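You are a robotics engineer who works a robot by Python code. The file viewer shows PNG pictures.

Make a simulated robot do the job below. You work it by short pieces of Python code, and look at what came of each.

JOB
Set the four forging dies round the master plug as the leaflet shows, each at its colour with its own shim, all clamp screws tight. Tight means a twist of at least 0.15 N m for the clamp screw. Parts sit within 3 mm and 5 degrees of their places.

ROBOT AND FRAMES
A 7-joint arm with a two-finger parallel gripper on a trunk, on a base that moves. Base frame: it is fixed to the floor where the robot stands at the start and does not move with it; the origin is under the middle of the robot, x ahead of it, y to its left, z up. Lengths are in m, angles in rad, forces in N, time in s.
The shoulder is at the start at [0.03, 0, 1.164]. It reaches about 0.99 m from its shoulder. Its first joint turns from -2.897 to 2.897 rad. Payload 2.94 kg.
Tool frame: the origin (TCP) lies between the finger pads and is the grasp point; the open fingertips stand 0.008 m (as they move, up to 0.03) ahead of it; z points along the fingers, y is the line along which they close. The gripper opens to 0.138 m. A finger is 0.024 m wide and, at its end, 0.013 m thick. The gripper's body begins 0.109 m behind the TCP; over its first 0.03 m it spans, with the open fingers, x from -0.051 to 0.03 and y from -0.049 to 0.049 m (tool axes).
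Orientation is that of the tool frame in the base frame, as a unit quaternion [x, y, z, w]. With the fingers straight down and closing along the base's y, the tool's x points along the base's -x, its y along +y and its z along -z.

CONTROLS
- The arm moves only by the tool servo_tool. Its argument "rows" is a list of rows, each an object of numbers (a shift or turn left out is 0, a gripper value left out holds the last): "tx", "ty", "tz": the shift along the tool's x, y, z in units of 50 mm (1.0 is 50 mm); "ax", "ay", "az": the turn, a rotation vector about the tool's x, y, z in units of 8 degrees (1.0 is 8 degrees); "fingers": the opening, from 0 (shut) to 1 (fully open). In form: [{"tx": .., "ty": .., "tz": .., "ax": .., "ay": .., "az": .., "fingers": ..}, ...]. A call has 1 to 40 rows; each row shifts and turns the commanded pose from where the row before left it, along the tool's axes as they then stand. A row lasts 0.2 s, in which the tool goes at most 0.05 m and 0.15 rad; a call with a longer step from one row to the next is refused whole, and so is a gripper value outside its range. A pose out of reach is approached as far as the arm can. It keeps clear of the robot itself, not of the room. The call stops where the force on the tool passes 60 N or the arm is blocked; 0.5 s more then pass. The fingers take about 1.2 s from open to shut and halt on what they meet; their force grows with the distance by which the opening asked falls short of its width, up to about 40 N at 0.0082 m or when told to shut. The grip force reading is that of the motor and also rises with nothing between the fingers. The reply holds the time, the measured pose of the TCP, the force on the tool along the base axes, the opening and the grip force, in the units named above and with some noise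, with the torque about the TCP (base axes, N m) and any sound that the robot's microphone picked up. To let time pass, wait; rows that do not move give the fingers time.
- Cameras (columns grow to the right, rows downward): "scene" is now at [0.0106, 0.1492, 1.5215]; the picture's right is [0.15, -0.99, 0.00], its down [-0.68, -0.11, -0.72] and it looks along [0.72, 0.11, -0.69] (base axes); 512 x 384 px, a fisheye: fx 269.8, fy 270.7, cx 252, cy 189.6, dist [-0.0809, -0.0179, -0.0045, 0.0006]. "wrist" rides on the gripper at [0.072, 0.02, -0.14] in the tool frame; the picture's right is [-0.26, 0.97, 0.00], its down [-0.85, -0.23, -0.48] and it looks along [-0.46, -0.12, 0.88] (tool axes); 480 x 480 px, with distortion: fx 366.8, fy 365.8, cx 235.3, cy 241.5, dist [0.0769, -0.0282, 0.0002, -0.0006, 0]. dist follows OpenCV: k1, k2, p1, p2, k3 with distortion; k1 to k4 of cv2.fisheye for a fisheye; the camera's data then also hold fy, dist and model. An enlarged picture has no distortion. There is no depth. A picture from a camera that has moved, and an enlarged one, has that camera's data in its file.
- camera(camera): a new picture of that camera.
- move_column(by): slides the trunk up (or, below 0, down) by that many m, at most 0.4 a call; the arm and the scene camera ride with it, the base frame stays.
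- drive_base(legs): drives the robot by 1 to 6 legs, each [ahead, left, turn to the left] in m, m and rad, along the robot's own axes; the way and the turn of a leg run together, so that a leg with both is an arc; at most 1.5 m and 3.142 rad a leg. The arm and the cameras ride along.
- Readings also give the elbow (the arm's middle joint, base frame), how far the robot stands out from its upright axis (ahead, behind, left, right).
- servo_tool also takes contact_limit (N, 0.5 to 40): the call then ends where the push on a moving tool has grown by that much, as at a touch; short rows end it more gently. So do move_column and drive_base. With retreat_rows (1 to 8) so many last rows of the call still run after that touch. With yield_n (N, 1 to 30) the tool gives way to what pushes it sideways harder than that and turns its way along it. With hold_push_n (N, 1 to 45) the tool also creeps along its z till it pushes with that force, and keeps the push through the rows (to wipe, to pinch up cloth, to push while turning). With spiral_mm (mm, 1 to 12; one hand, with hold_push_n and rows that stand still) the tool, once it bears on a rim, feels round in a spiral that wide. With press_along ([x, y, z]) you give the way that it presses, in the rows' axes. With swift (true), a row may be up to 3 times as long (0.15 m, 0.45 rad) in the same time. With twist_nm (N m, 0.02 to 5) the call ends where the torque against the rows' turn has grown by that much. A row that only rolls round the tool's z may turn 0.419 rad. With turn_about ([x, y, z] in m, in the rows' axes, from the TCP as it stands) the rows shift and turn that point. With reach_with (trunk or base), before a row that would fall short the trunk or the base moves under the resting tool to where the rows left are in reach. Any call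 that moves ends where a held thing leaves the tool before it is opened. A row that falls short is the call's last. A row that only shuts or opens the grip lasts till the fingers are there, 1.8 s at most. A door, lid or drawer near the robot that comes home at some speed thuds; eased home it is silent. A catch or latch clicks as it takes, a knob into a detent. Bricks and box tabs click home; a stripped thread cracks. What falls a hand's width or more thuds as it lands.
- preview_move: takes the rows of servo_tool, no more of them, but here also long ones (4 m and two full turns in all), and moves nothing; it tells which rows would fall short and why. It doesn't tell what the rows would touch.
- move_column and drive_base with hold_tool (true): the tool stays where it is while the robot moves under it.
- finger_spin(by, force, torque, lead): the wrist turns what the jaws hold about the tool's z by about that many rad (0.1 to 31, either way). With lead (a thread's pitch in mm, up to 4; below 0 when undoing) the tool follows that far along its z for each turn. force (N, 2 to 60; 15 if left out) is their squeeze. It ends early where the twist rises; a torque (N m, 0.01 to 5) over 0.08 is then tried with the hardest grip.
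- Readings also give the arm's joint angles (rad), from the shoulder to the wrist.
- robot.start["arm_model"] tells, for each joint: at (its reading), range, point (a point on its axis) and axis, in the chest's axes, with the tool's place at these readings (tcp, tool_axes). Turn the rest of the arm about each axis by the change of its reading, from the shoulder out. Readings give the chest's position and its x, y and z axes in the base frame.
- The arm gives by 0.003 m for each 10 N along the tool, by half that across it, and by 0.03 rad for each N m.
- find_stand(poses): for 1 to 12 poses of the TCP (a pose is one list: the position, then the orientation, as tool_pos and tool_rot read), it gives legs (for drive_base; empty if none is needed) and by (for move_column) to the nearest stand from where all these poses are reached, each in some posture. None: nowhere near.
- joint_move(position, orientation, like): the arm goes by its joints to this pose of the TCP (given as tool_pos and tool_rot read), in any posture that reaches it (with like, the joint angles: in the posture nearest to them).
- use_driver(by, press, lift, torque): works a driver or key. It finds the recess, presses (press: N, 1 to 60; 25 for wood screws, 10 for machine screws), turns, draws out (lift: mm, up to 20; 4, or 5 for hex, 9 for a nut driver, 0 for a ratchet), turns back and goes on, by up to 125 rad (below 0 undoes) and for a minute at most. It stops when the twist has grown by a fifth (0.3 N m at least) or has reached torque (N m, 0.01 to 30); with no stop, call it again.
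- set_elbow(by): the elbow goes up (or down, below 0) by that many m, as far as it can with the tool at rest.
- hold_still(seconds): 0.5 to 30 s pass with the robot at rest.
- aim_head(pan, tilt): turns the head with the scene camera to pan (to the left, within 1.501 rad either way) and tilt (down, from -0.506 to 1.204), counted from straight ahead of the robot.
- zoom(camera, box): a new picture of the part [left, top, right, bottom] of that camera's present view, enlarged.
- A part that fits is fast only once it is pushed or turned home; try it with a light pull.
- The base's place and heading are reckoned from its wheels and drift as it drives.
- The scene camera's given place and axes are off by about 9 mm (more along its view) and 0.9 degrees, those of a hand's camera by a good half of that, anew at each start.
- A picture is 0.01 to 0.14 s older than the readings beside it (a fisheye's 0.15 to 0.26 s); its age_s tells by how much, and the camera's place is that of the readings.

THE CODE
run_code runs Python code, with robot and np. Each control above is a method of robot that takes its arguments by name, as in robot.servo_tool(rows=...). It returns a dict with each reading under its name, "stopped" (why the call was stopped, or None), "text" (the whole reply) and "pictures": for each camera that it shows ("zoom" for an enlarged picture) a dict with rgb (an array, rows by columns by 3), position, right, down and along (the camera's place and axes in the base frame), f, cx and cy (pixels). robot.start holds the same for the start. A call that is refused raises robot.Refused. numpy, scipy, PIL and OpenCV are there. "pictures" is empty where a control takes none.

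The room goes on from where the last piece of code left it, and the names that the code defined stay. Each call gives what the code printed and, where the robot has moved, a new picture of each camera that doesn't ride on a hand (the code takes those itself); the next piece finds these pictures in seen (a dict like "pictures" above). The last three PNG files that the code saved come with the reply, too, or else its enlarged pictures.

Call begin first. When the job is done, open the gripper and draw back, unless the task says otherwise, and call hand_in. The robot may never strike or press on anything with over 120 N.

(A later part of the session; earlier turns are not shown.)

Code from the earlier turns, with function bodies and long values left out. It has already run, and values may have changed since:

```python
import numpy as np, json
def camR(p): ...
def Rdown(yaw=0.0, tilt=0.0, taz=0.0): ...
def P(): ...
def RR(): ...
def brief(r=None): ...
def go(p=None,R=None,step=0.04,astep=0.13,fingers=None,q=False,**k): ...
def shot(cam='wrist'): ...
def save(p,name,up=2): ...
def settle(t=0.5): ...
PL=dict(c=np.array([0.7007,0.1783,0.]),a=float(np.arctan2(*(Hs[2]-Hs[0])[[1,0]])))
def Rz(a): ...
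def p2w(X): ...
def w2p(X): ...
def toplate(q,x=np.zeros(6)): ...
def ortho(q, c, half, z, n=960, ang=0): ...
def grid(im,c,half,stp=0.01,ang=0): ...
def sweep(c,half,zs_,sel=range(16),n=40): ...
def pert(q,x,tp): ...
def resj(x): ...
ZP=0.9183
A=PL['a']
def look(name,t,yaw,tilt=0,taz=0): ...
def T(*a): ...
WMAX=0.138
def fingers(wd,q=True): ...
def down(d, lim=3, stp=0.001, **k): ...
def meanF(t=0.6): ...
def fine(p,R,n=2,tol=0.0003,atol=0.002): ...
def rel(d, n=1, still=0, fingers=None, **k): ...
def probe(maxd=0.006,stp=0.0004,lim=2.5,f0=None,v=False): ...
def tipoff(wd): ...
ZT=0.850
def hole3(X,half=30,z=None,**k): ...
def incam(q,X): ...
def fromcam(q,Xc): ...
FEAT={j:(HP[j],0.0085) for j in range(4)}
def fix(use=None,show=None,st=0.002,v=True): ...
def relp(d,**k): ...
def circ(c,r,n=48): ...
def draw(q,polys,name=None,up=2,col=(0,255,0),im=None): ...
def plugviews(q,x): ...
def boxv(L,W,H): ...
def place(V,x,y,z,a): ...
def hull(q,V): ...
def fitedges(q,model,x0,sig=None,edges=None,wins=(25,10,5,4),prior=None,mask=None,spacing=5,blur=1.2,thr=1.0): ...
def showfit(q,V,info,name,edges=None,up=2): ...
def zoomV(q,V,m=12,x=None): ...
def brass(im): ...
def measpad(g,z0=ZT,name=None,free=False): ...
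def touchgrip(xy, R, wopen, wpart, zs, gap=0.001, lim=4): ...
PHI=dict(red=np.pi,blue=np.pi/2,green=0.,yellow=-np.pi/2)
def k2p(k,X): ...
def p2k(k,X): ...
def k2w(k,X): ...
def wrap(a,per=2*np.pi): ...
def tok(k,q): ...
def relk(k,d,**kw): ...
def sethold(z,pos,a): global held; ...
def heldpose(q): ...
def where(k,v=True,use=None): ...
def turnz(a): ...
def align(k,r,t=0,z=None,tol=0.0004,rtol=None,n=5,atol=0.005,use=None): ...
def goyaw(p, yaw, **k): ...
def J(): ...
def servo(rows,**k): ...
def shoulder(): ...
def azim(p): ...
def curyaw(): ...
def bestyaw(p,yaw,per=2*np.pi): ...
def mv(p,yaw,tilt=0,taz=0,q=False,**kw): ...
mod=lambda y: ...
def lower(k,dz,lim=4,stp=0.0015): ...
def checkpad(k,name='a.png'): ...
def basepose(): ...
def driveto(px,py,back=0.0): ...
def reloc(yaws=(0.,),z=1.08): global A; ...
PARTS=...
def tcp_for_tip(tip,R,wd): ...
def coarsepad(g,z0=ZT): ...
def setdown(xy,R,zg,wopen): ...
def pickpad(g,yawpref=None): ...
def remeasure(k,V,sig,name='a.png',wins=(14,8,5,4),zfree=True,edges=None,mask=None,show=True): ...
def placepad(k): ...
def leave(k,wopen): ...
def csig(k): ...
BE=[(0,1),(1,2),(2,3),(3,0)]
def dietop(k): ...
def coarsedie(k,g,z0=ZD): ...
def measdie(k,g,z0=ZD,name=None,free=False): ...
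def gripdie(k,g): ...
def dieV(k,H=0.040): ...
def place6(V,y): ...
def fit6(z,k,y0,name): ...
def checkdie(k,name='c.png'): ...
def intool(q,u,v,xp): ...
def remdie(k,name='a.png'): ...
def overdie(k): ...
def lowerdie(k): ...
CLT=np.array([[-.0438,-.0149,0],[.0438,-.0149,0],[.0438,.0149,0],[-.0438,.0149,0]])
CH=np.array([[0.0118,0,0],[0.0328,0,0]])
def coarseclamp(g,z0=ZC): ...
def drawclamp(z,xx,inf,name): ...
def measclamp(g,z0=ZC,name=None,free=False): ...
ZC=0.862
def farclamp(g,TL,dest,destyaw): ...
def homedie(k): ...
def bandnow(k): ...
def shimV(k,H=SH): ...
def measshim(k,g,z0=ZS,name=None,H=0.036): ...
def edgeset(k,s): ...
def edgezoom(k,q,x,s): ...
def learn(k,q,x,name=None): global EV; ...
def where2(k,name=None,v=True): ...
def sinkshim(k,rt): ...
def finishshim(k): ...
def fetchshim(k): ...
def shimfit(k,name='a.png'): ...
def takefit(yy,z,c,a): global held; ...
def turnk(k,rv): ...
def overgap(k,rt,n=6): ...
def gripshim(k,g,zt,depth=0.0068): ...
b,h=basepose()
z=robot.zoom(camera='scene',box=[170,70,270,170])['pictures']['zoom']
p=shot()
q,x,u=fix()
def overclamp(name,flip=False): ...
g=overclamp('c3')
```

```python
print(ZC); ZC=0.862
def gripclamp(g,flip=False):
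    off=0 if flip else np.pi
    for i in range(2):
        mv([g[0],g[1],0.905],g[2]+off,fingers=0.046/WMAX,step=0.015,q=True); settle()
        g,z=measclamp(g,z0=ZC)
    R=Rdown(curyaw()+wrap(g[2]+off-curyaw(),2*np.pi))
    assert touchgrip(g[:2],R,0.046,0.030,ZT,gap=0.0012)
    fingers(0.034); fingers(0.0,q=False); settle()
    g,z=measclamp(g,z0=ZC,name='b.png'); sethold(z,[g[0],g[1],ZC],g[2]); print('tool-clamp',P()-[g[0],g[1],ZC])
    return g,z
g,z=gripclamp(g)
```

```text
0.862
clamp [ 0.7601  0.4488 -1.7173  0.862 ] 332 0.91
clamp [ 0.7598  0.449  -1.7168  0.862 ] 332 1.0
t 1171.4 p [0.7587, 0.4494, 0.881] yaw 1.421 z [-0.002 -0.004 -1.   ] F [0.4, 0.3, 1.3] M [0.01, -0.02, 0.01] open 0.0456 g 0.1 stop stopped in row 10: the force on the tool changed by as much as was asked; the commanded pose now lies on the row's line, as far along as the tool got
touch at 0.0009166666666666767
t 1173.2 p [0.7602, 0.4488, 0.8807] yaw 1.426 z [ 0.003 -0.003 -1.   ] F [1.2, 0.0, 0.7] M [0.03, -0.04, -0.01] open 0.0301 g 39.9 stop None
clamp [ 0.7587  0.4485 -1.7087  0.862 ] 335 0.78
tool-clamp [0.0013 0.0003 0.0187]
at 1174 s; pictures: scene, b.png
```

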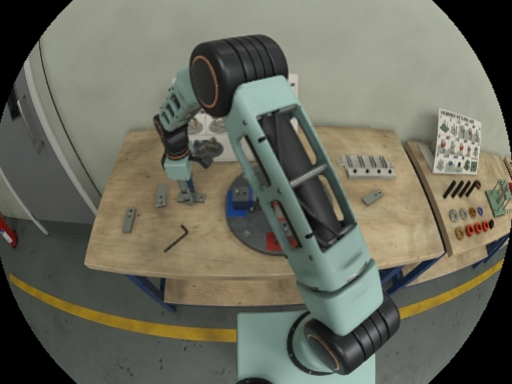

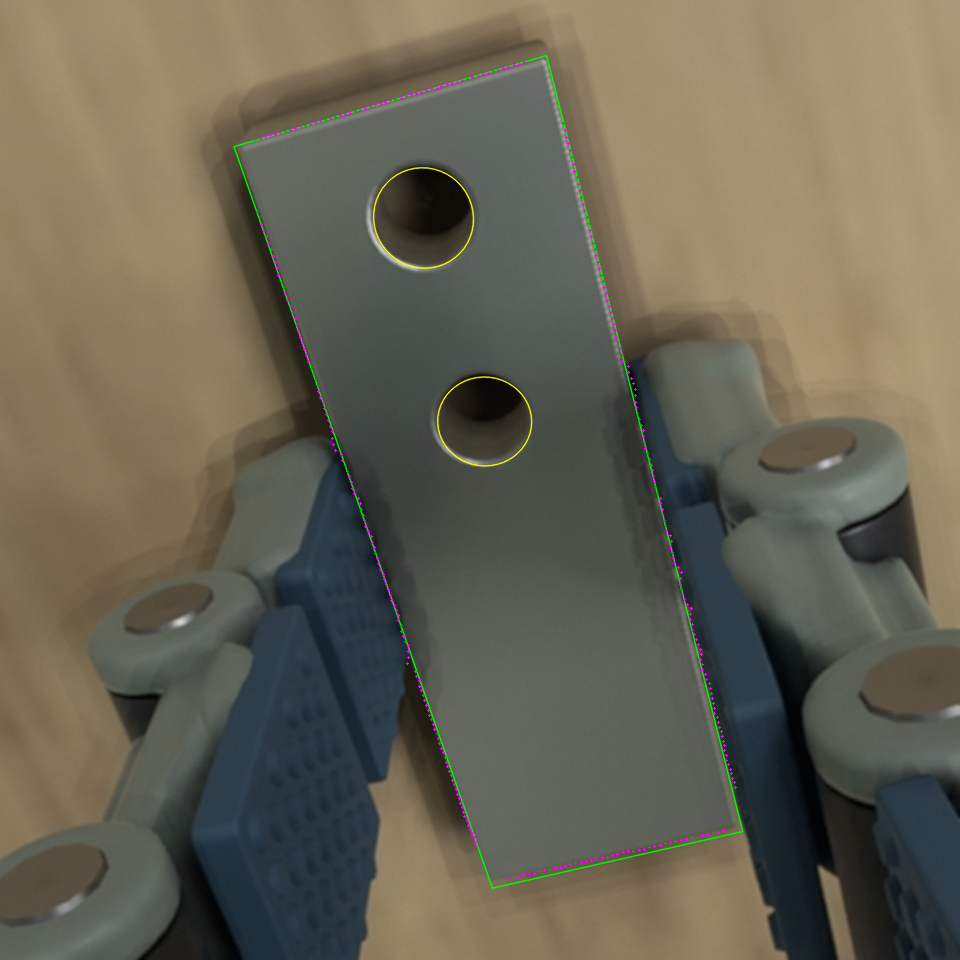

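```python
f0=meanF(); go(P()+[0,0,0.012],RR(),step=0.004,q=True); settle(); print(meanF()-f0)
mv([P()[0],P()[1],1.03],curyaw(),q=True)
k='red'; CY={kk:A+PHI[kk]+np.pi for kk in PHI}; CY['green']=A
mv(k2w(k,[0.0915,0,1.03]),CY[k]); mv(k2w(k,[0.0915,0,0.985]),CY[k],step=0.02)
c,a,q,x,u=where(k); save(shot(),'a.png',2)
```

```text
[-0.51  0.98 -2.68]
t 1180.7 p [0.6069, 0.1908, 1.0307] yaw -0.108 z [ 0.     0.008 -1.   ] F [-0.7, 0.3, -1.7] M [-0.01, 0.0, 0.0] open 0.0301 g 39.8 stop None
   J [-0.34, 0.079, -0.202, 2.26, 0.033, 0.803, 0.108] elbow [0.3329, 0.1852, 1.5188]
t 1181.8 p [0.6067, 0.1906, 0.9846] yaw -0.096 z [ 0.  0. -1.] F [1.1, 0.3, -2.2] M [-0.02, -0.01, -0.02] open 0.0301 g 40.3 stop None
   J [-0.332, 0.183, -0.192, 2.304, 0.054, 0.661, 0.08] elbow [0.3691, 0.1916, 1.5093]
holes [1, 2] [ 0.2 -0.4  1.9] held r,t,z [ 91.7  -0.7 966.9] ang 0.0125 lean [ 1. -3.]
at 1182 s; pictures: scene, a.png
```

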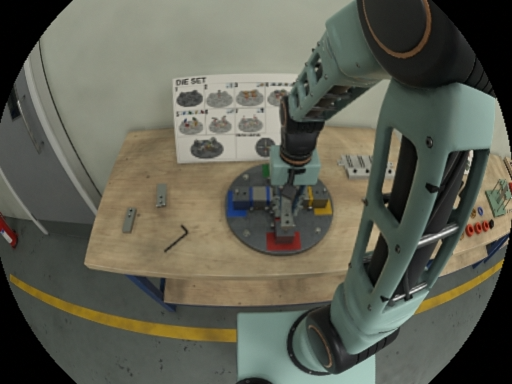

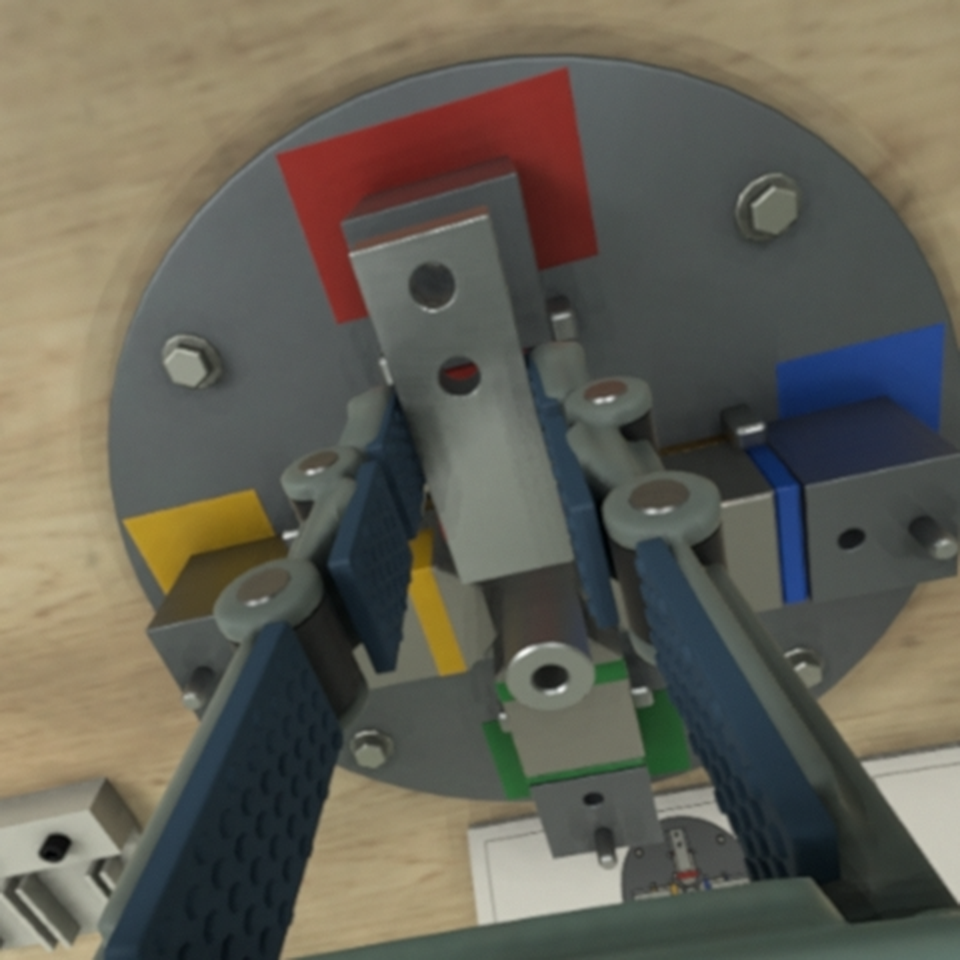

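```python
c,a,q,x,good=align(k,0.0915,0,0.948,tol=0.0008,n=2)
z=tok(k,zoomV(q,np.array([[0.09,-0.03,ZP],[0.142,-0.03,ZP],[0.09,0.03,ZP],[0.142,0.03,ZP]]),6,x))
c,R=heldpose(z); hs=CH@R.T+c
draw(z,[circ(h,0.0047) for h in hs]+[circ(h-[0,0,0.012],0.0047) for h in hs]+[circ([0.1243,0,0.932],0.003),np.array([[0.09,-0.0237,ZP],[0.136,-0.0237,ZP],[0.136,0.0237,ZP],[0.09,0.0237,ZP]])],'a.png'); save(z,'b.png')
```

```text
holes [1, 2] [ 0.2 -0.4  1.8] held r,t,z [ 91.7  -0.7 967. ] ang 0.0125 lean [ 1. -3.]
holes [1, 2] [-0.8 -0.   0.8] held r,t,z [ 91.4  -0.1 946.9] ang -0.0034 lean [ 2. -3.]
at 1185 s; pictures: scene, a.png, b.png
```

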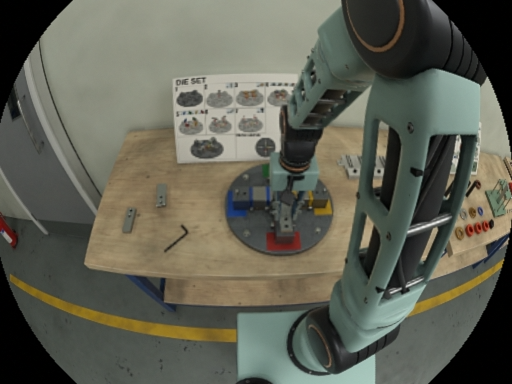

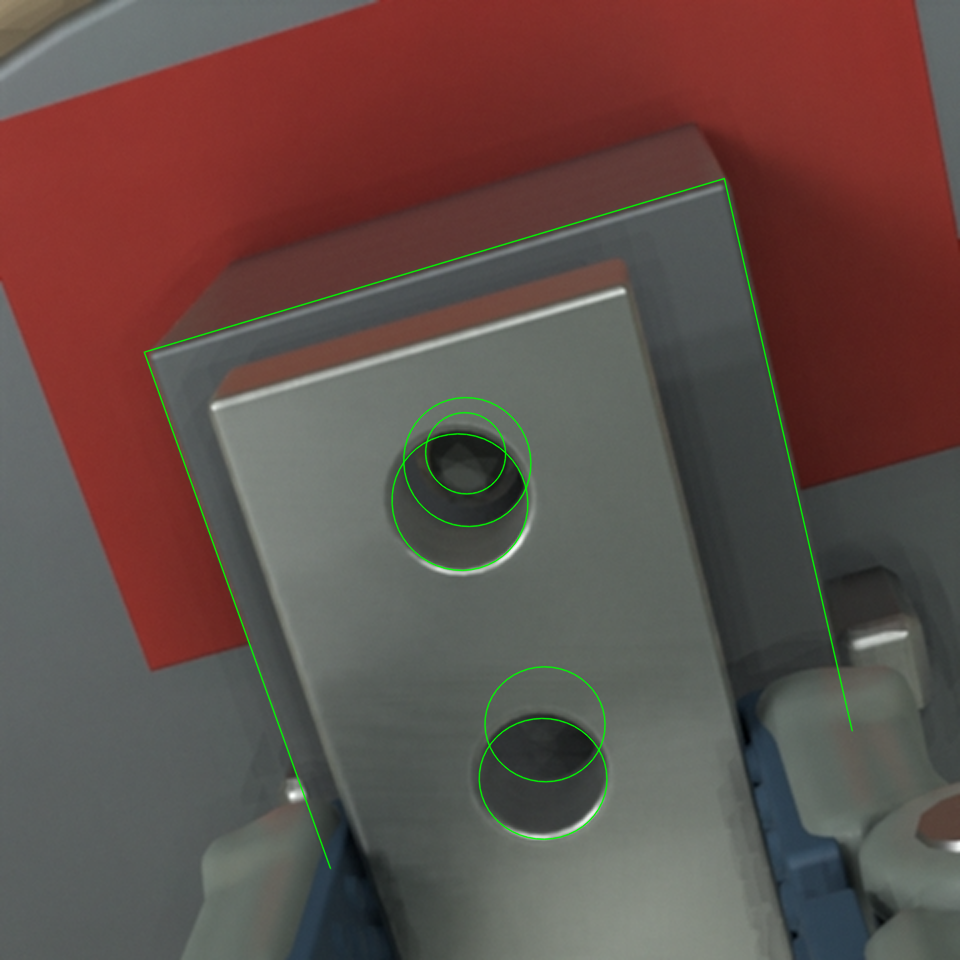

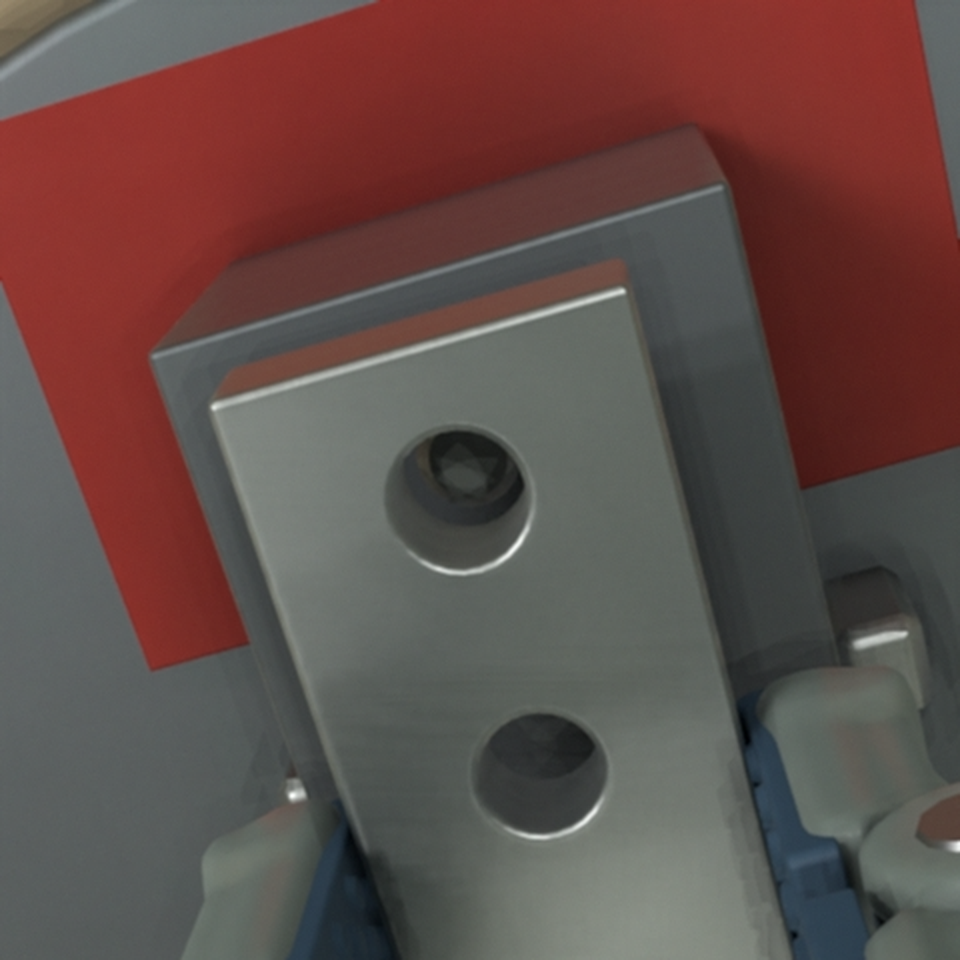

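```python
PV=np.array([[0.1358,-0.0225,ZP],[0.1358,-0.0165,ZP],[0.1358,0.0165,ZP],[0.1358,0.0225,ZP],[0.110,-0.0237,ZP],[0.134,-0.0237,ZP],[0.110,0.0237,ZP],[0.134,0.0237,ZP]]); PE=[(0,1),(2,3),(4,5),(6,7)]
def where3(k,name=None,v=True,V=None,E=None):
    V=PV if V is None else V; E=PE if E is None else E
    settle(); q,x,u=fix(v=False); q=tok(k,q); z=tok(k,zoomV(q,np.r_[V,[[0.095,0,ZP+0.02]]],12,x)); o=np.array([0.124,0,0])
    mod=lambda y: (V-o)@Rz(y[2]).T+o+[y[0],y[1],0]
    yy,inf=fitedges(z,mod,np.zeros(3),edges=E,wins=(14,8,5,4),prior=[0.003,0.003,0.003],spacing=2,thr=0.6)
    R=Rz(-yy[2])@camR(z); zc=dict(z); zc['position']=Rz(-yy[2])@(z['position']-o-[yy[0],yy[1],0])+o; zc['right'],zc['down'],zc['along']=R.T
    c,R=heldpose(zc); a=wrap(np.arctan2(R[1,0],R[0,0]),np.pi); hs=CH@R.T+c
    if v: print('holes',u,'edges',(yy*1000).round(1),inf['n'],inf['inl'],'pin hole',(hs[1]*1000).round(1),'screw hole',(hs[0,:2]*1000).round(1),'ang %.4f'%a)
    if name:
        im=showfit(z,mod(yy),inf,None,edges=E); draw(zc,[circ(h,0.005) for h in hs],name,im=im,col=(255,255,0))
    return hs,a,zc
hs,a,z=where3(k,'a.png')
```

```text
holes [1, 2] edges [-0.1 -0.2 -1.1] 226 1.0 pin hole [124.3   0.  946.9] screw hole [103.3   0.1] ang -0.0024
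at 1186 s; pictures: scene, a.png
```

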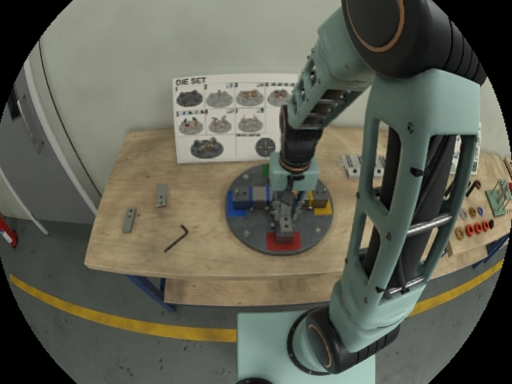

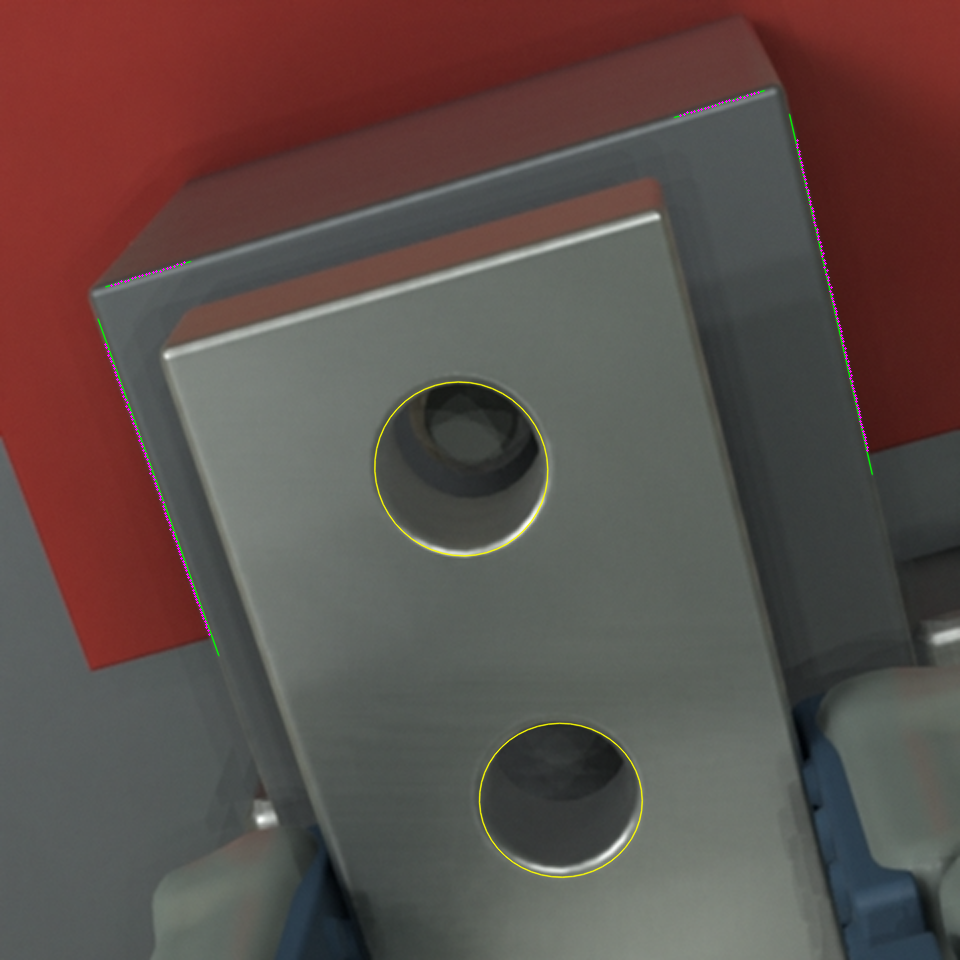

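```python
f0=meanF(); hit=lower(k,0.008,lim=3,stp=0.001); hs,a,z=where3(k,'a.png'); print(meanF()-f0)
```

```text
holes [1, 2] edges [-0.1 -0.1 -0. ] 226 1.0 pin hole [124.6  -0.4 939.4] screw hole [103.6  -0.4] ang -0.0026
[ 0.35 -0.49 -0.26]
at 1189 s; pictures: scene, a.png
```

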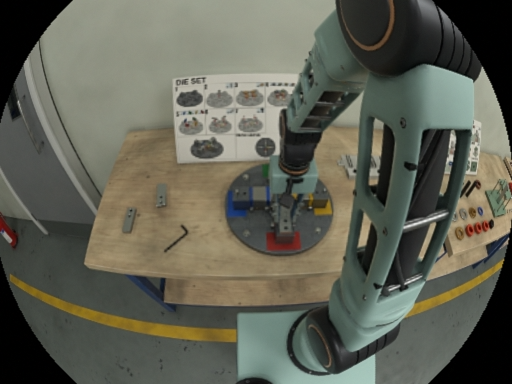

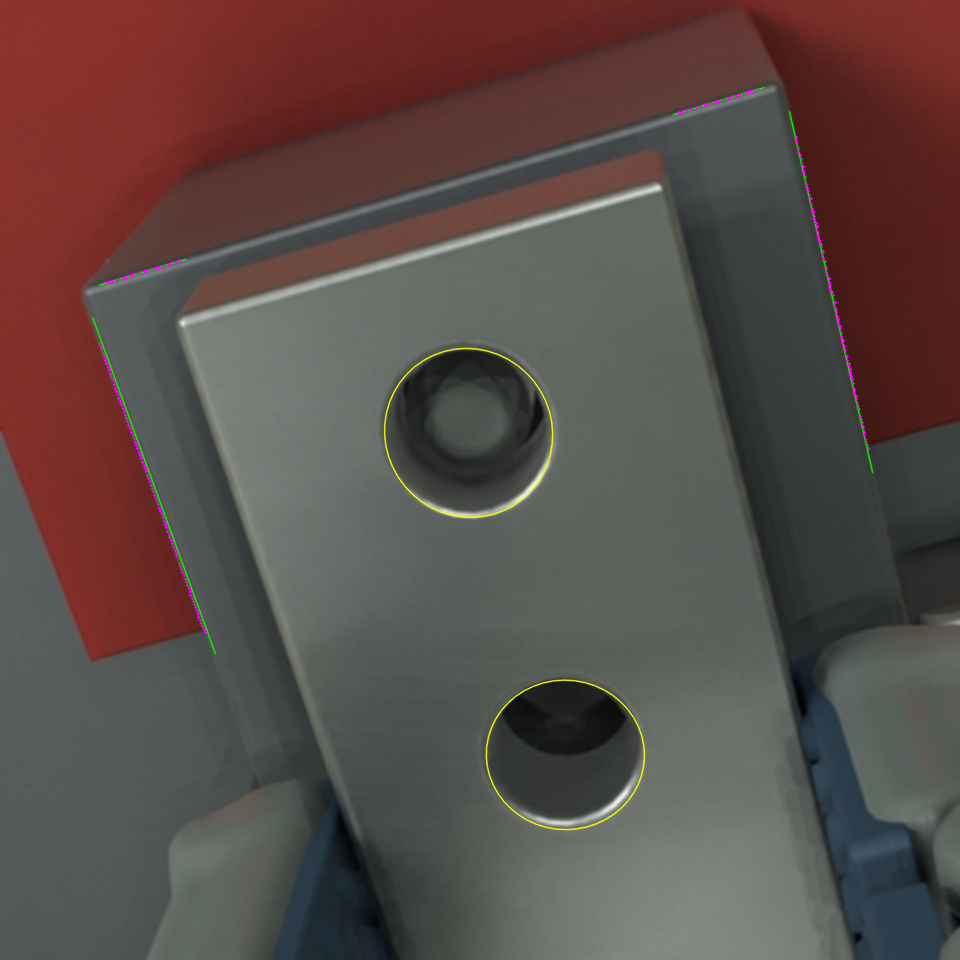

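```python
relk(k,[-0.0004,0.0003,-0.003],n=3,contact_limit=4); hs,a,z=where3(k)
hit=lower(k,0.010,lim=4,stp=0.001); hs,a,z=where3(k,'a.png'); print(meanF()-f0); brief()
```

```text
holes [1, 2] edges [-0.1  0.   0.2] 226 0.96 pin hole [124.4  -0.4 936.5] screw hole [103.4  -0.3] ang -0.0024
  touch; F [0.3, -1.3, -2.2] M [-0.02, 0.03, 0.02]
holes [1] edges [ 0.2 -0.1 -1.2] 228 0.72 pin hole [124.7   0.4 931.5] screw hole [103.7   0.5] ang -0.0027
[-0.03 -0.4  -0.44]
t 1193.9 p [0.6069, 0.1901, 0.9478] yaw -0.110 z [-0.002 -0.002 -1.   ] F [-0.5, 0.0, -1.5] M [0.01, -0.03, 0.01] open 0.0301 g 40.0 stop None
at 1194 s; pictures: scene, a.png
```

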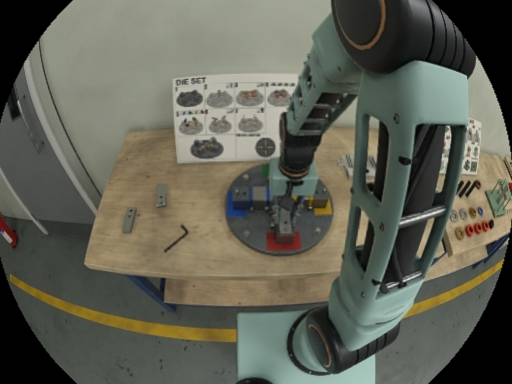

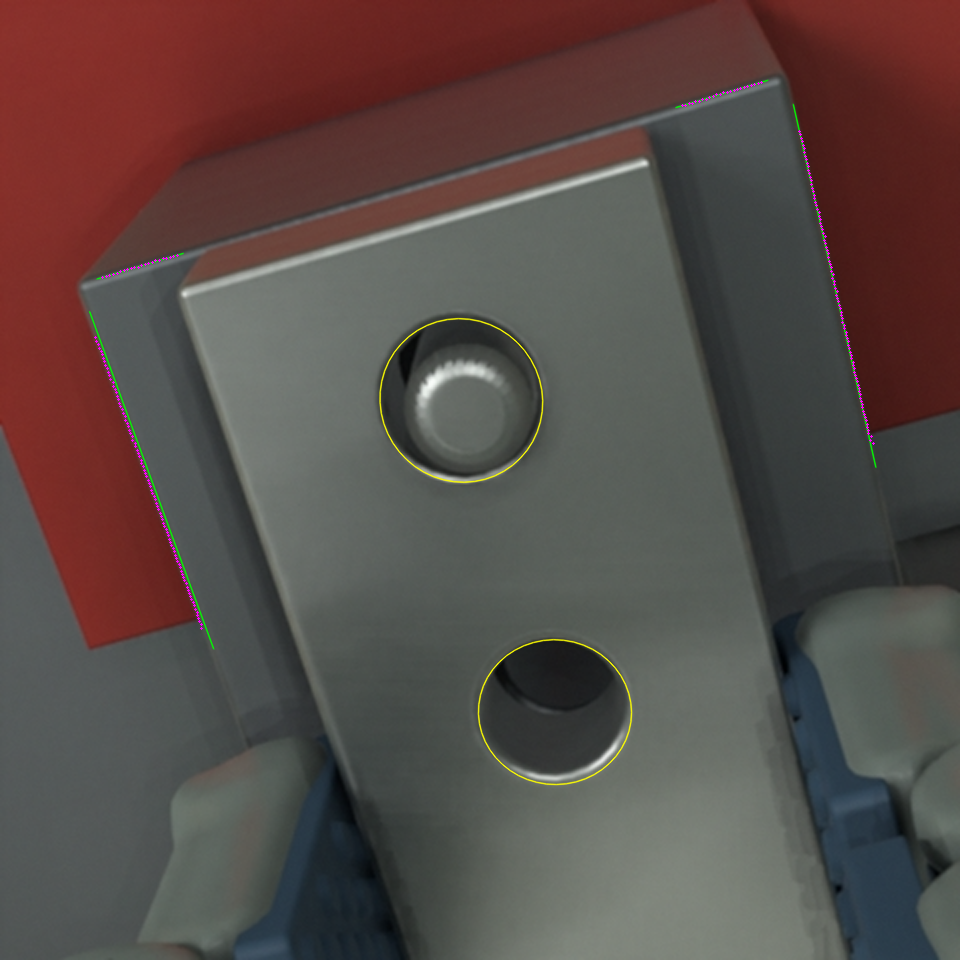

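```python
def topcheck(k,name='a.png',z=0.99):
    # camera straight over the screw hole
    Y=curyaw(); R=Rdown(Y); off=R@np.array([0.072,0.02,-0.14]); t=k2w(k,[0.1033,0,z]); t[:2]-=off[:2]
    return t,Y
def releaseclamp(k):
    Y=curyaw(); fingers(0.036); settle(); fingers(0.046); r=go(P()+[0,0,0.025],RR(),step=0.008,contact_limit=6,q=True); assert not r['stopped']
    go([P()[0],P()[1],1.01],Rdown(Y),q=True); fingers(0.08)
def lookclamp(k,name='a.png'):
    t,Y=topcheck(k,z=1.01); mv(t,Y,q=True); settle(); q,x,u=fix(); q=tok(k,q)
    z=tok(k,zoomV(q,np.array([[0.085,-0.026,ZP],[0.138,-0.026,ZP],[0.085,0.026,ZP],[0.138,0.026,ZP]]),2,x)); print('camera',z['position'])
    save(grid(ortho(z,(0.111,0),0.028,ZP+0.012,900),(0.111,0),0.028,0.004),name,1); return z
releaseclamp(k); z=lookclamp(k); save(shot(),'b.png',2)
```

```text
fix [1, 2] [ 0.6  0.6  0.8  0.3 -0.1 -1.3] res 0.0
camera [0.101  0.0026 1.1479]
at 1200 s; pictures: scene, a.png, b.png
```

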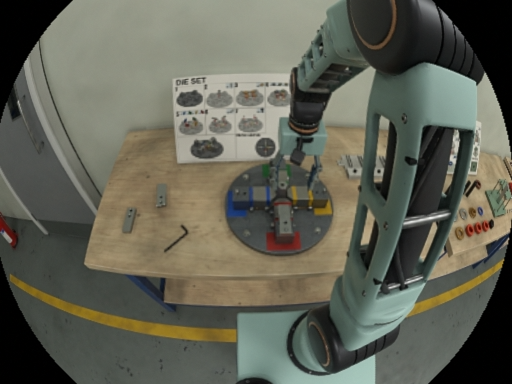

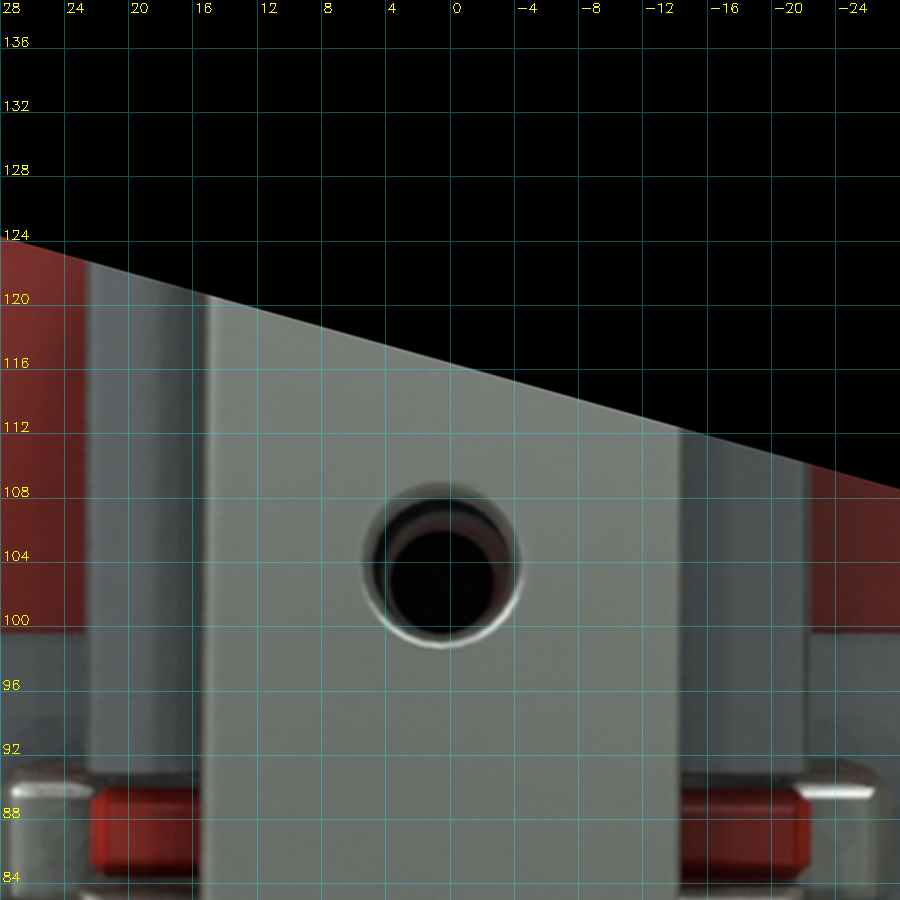

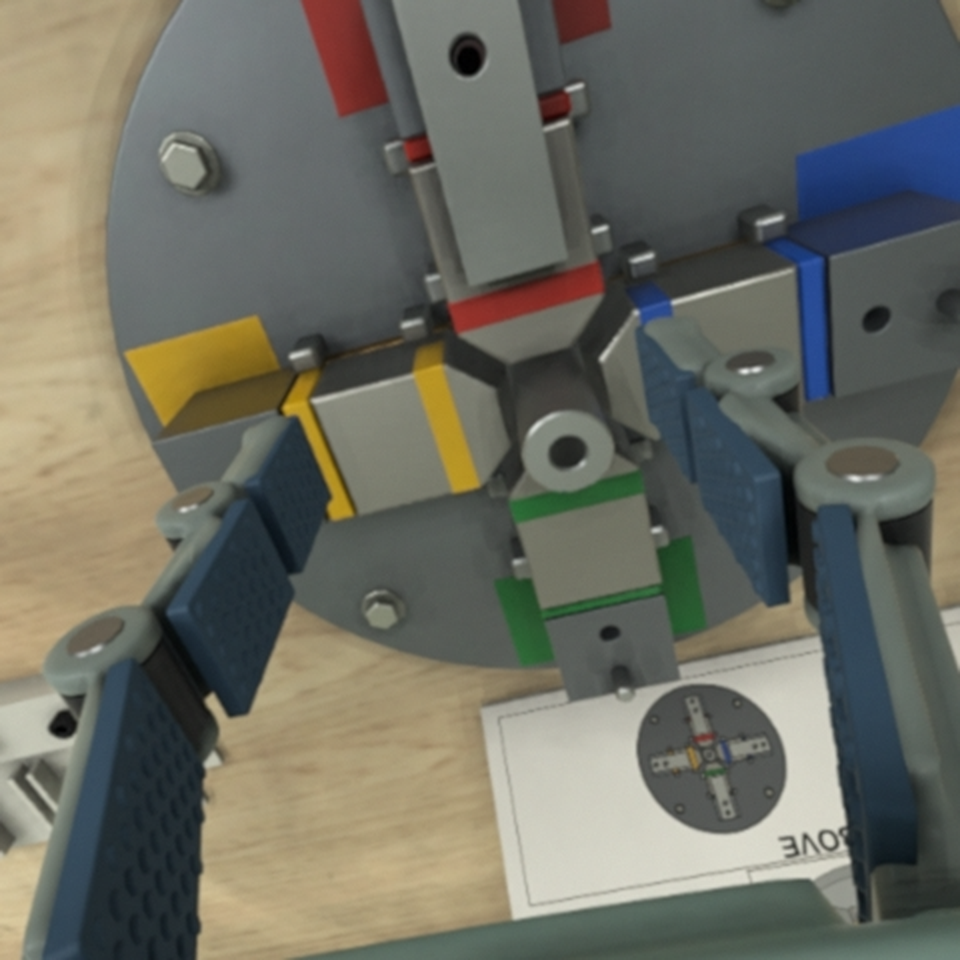

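```python
g=overclamp('c2'); g,z=gripclamp(g)
```

```text
coarse 780.7 548.6 88.7 30.8 0.067
clamp [0.7811 0.5487 3.2106 0.86  ] 325 1.0
plate [0.0452 0.3737 0.    ]
clamp [0.7817 0.5494 3.2112 0.862 ] 332 1.0
clamp [0.7819 0.549  3.2112 0.862 ] 332 1.0
t 1212.2 p [0.7836, 0.5489, 0.8804] yaw 0.070 z [ 0.002  0.004 -1.   ] F [0.3, 0.3, 1.0] M [0.01, -0.03, 0.02] open 0.0456 g 0.1 stop stopped in row 10: the force on the tool changed by as much as was asked; the commanded pose now lies on the row's line, as far along as the tool got
touch at 0.0003166666666666318
t 1214.2 p [0.7836, 0.5497, 0.8804] yaw 0.070 z [-0.     0.008 -1.   ] F [0.2, -0.7, 0.5] M [0.06, -0.03, 0.02] open 0.03 g 39.8 stop None
clamp [0.7809 0.5507 3.2127 0.862 ] 336 0.94
tool-clamp [ 0.0027 -0.0009  0.0184]
at 1215 s; pictures: scene, a.png, b.png
```

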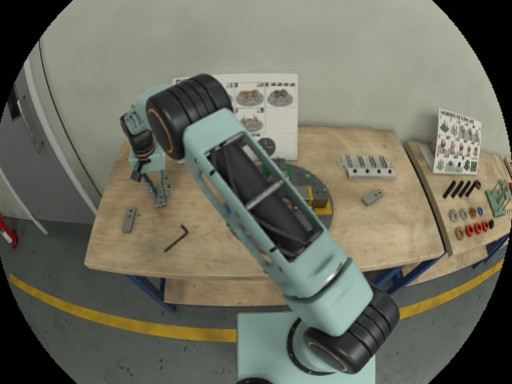

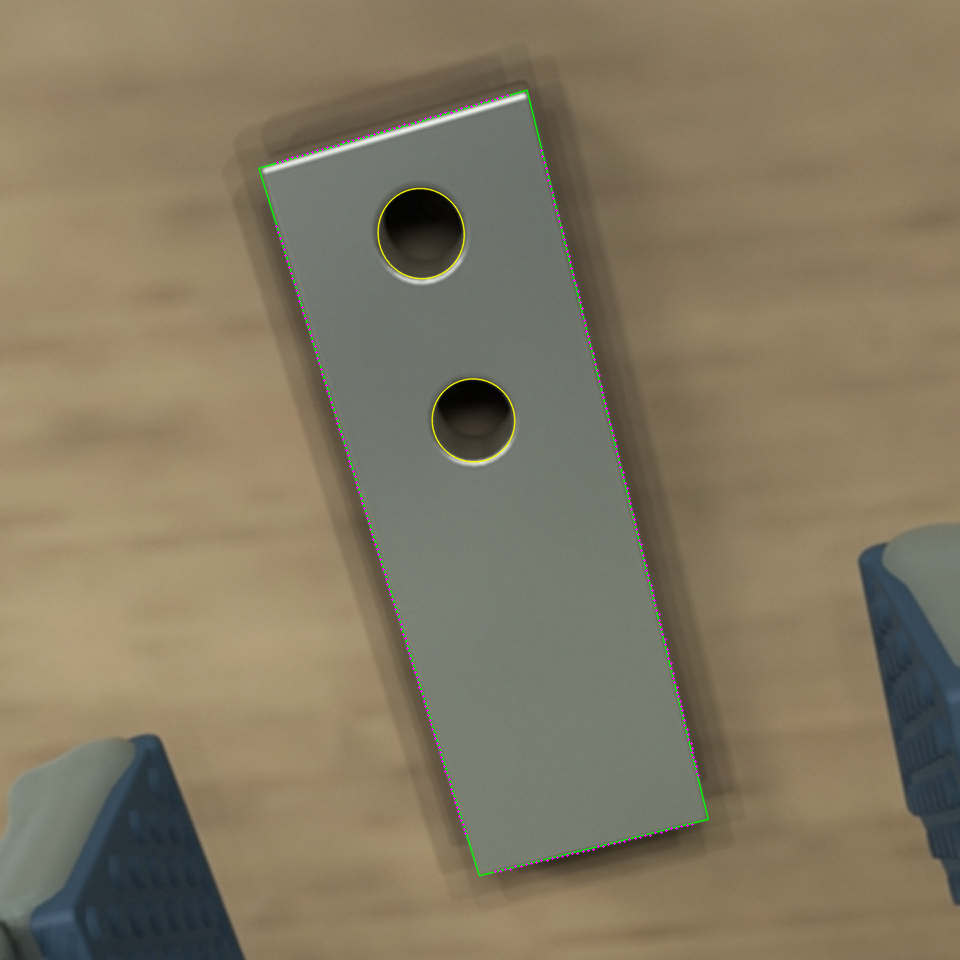

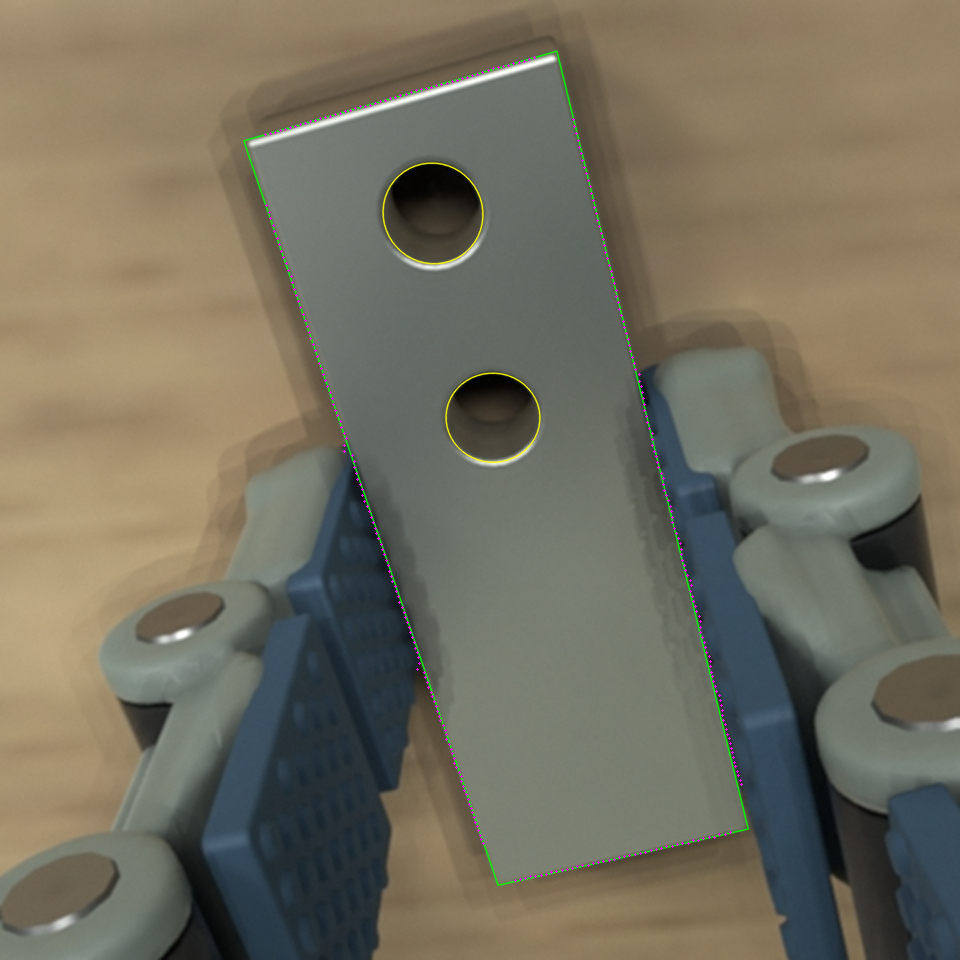

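```python
print(FEAT); FEAT0=dict(FEAT); KI={'red':0,'blue':1,'green':2,'yellow':3}; FEAT.pop(0)
def carryclamp(k):
    f0=meanF(); go(P()+[0,0,0.012],RR(),step=0.004,q=True); settle(); print(meanF()-f0)
    mv([P()[0],P()[1],1.03],curyaw(),q=True); mv(k2w(k,[0.0915,0,1.03]),CY[k],q=True); mv(k2w(k,[0.0915,0,0.972]),CY[k],step=0.015)
def alignclamp(k,z=0.947,rp=0.1239,n=5,tol=0.0006,**kw):
    for i in range(n+1):
        hs,a,zc=where3(k,'a.png',**kw); d=np.array([rp-hs[1,0],-hs[1,1],z-hs[1,2]])
        if np.abs(d[:2]).max()<tol and abs(a)<0.008 and abs(d[2])<0.002: return True
        if i==n: return False
        if abs(a)>0.005: turnz(-a); d[1]+=a*0.033
        if abs(d[2])<0.0015: d[2]=0
        if np.linalg.norm(d)<0.002: d*=0.7
        relk(k,d,n=max(1,int(np.ceil(np.linalg.norm(d)/0.003))))
k='blue'; FEAT.pop(KI[k]); carryclamp(k); print(alignclamp(k))
```

```text
{0: (array([-0.1033,  0.    ,  0.9183]), 0.0085), 1: (array([0.    , 0.1033, 0.9183]), 0.0085), 2: (array([0.1033, 0.    , 0.9183]), 0.0085), 3: (array([ 0.    , -0.1033,  0.9183]), 0.0085)}
[-0.62  0.56 -2.59]
t 1223.5 p [0.7041, 0.2732, 0.9722] yaw -1.668 z [ 0.007  0.007 -1.   ] F [-0.5, -0.4, -1.6] M [0.01, -0.04, -0.02] open 0.03 g 39.9 stop None
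   J [-0.653, 0.456, -0.393, 1.967, 0.255, 0.759, 1.667] elbow [0.4335, 0.2618, 1.4735]
holes [2, 3] edges [-0.  -0.1 -1.5] 183 0.87 pin hole [128.1   3.7 954.2] screw hole [107.1   3.6] ang 0.0067
holes [2, 3] edges [-0.2 -0.2  1. ] 226 1.0 pin hole [124.7  -0.9 947. ] screw hole [103.7  -0.8] ang -0.0051
holes [2, 3] edges [-0.2 -0.2  1.2] 227 1.0 pin hole [123.8  -1.  946.3] screw hole [102.8  -0.9] ang -0.0054
holes [2, 3] edges [-0.2 -0.2  1. ] 227 1.0 pin hole [123.9   0.2 946.6] screw hole [102.9   0.1] ang 0.0037
True
at 1228 s; pictures: scene, a.png
```

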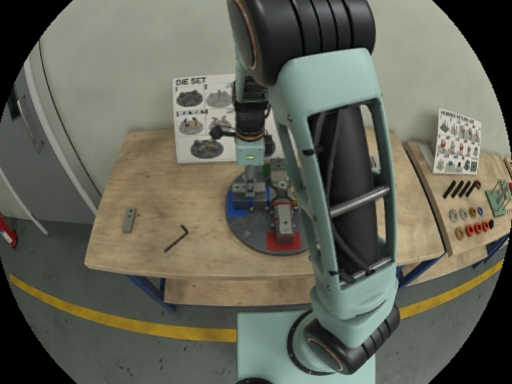

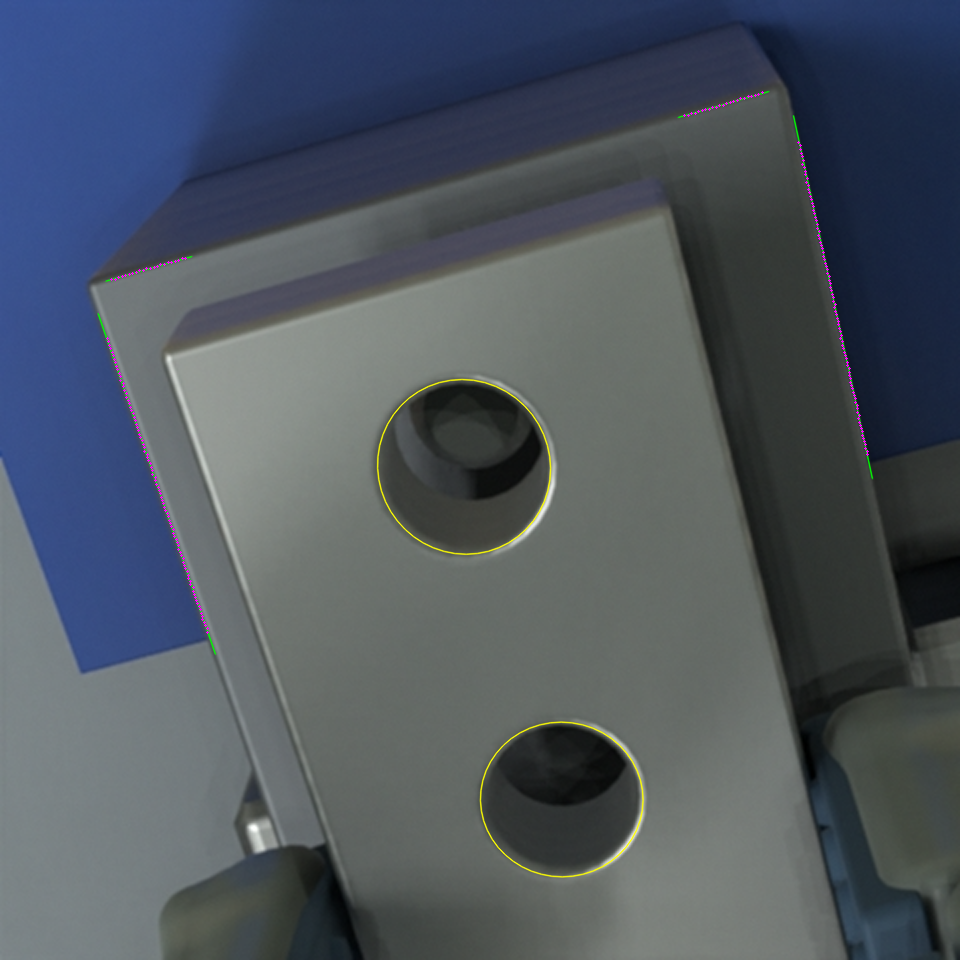

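```python
def sinkclamp(k,rp=0.1239,**kw):
    f0=meanF(); hit=lower(k,0.008,lim=3,stp=0.001); hs,a,z=where3(k,'a.png',**kw); print(meanF()-f0)
    if hit: return False
    relk(k,[0.7*(rp-hs[1,0]),-0.7*hs[1,1],-0.004],n=4,contact_limit=4); hs,a,z=where3(k,**kw)
    hit=lower(k,0.010,lim=4,stp=0.001); hs,a,z=where3(k,'a.png',**kw); print(meanF()-f0); brief()
    return hit and hs[1,2]<0.933
print(sinkclamp(k))
```

```text
holes [2, 3] edges [-0.2 -0.3  0.5] 228 1.0 pin hole [124.   -0.1 939.5] screw hole [103.   -0.2] ang 0.0034
[-0.77  0.01  0.3 ]
holes [2, 3] edges [-0.2 -0.4  0.2] 228 1.0 pin hole [124.    0.2 935. ] screw hole [103.    0.1] ang 0.0034
  touch; F [0.0, -0.7, -1.9] M [0.0, -0.02, -0.03]
holes [2] edges [-0.3 -0.3  1. ] 229 1.0 pin hole [123.9   0.6 930.3] screw hole [102.9   0.5] ang 0.0034
[-0.52 -0.29  0.23]
t 1236.9 p [0.7065, 0.2687, 0.9494] yaw -1.670 z [ 0.006  0.005 -1.   ] F [0.0, 1.2, -2.0] M [0.0, -0.02, 0.02] open 0.03 g 39.7 stop None
True
at 1237 s; pictures: scene, a.png
```

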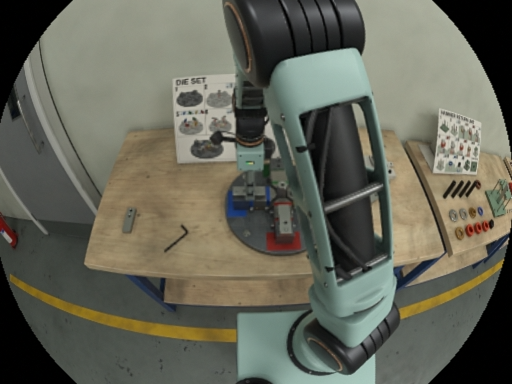

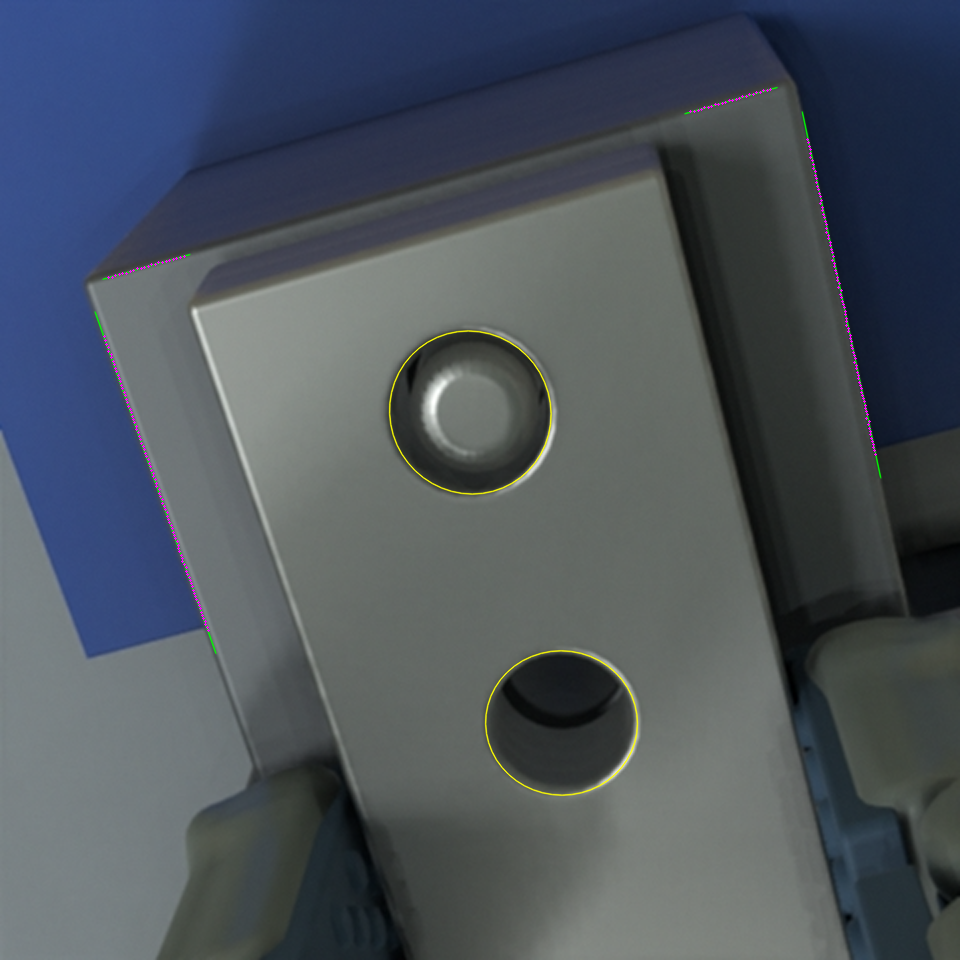

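```python
releaseclamp(k); z=lookclamp(k)
k='green'; mv(k2w(k,[0.0915,0,1.03]),CY[k],fingers=0.03/WMAX,q=True); mv(k2w(k,[0.0915,0,0.972]),CY[k],step=0.015); settle()
q,x,u=fix(); q=tok(k,q); save(shot(),'b.png',2)
z=tok(k,zoomV(q,np.array([[0.03,-0.028,ZP],[0.138,-0.028,ZP],[0.03,0.028,ZP],[0.138,0.028,ZP]]),4,x)); save(z,'c.png'); zg=z
```

```text
fix [2, 3] [-0.9 -0.3 -0.2 -0.1  0.3 -0.3] res 0.0
camera [0.1013 0.0019 1.1469]
t 1247.3 p [0.7897, 0.1719, 0.9712] yaw -0.104 z [-0.002  0.    -1.   ] F [-0.1, 0.4, 0.2] M [-0.01, 0.04, 0.01] open 0.0299 g 0.0 stop None
   J [-0.183, 0.602, -0.11, 1.672, 0.079, 0.873, 0.031] elbow [0.5001, 0.1931, 1.4421]
fix [2] [-0.5 -0.9 -0.1 -0.2  0.1 -0.3] res 0.0
at 1248 s; pictures: scene, a.png, b.png, c.png
```

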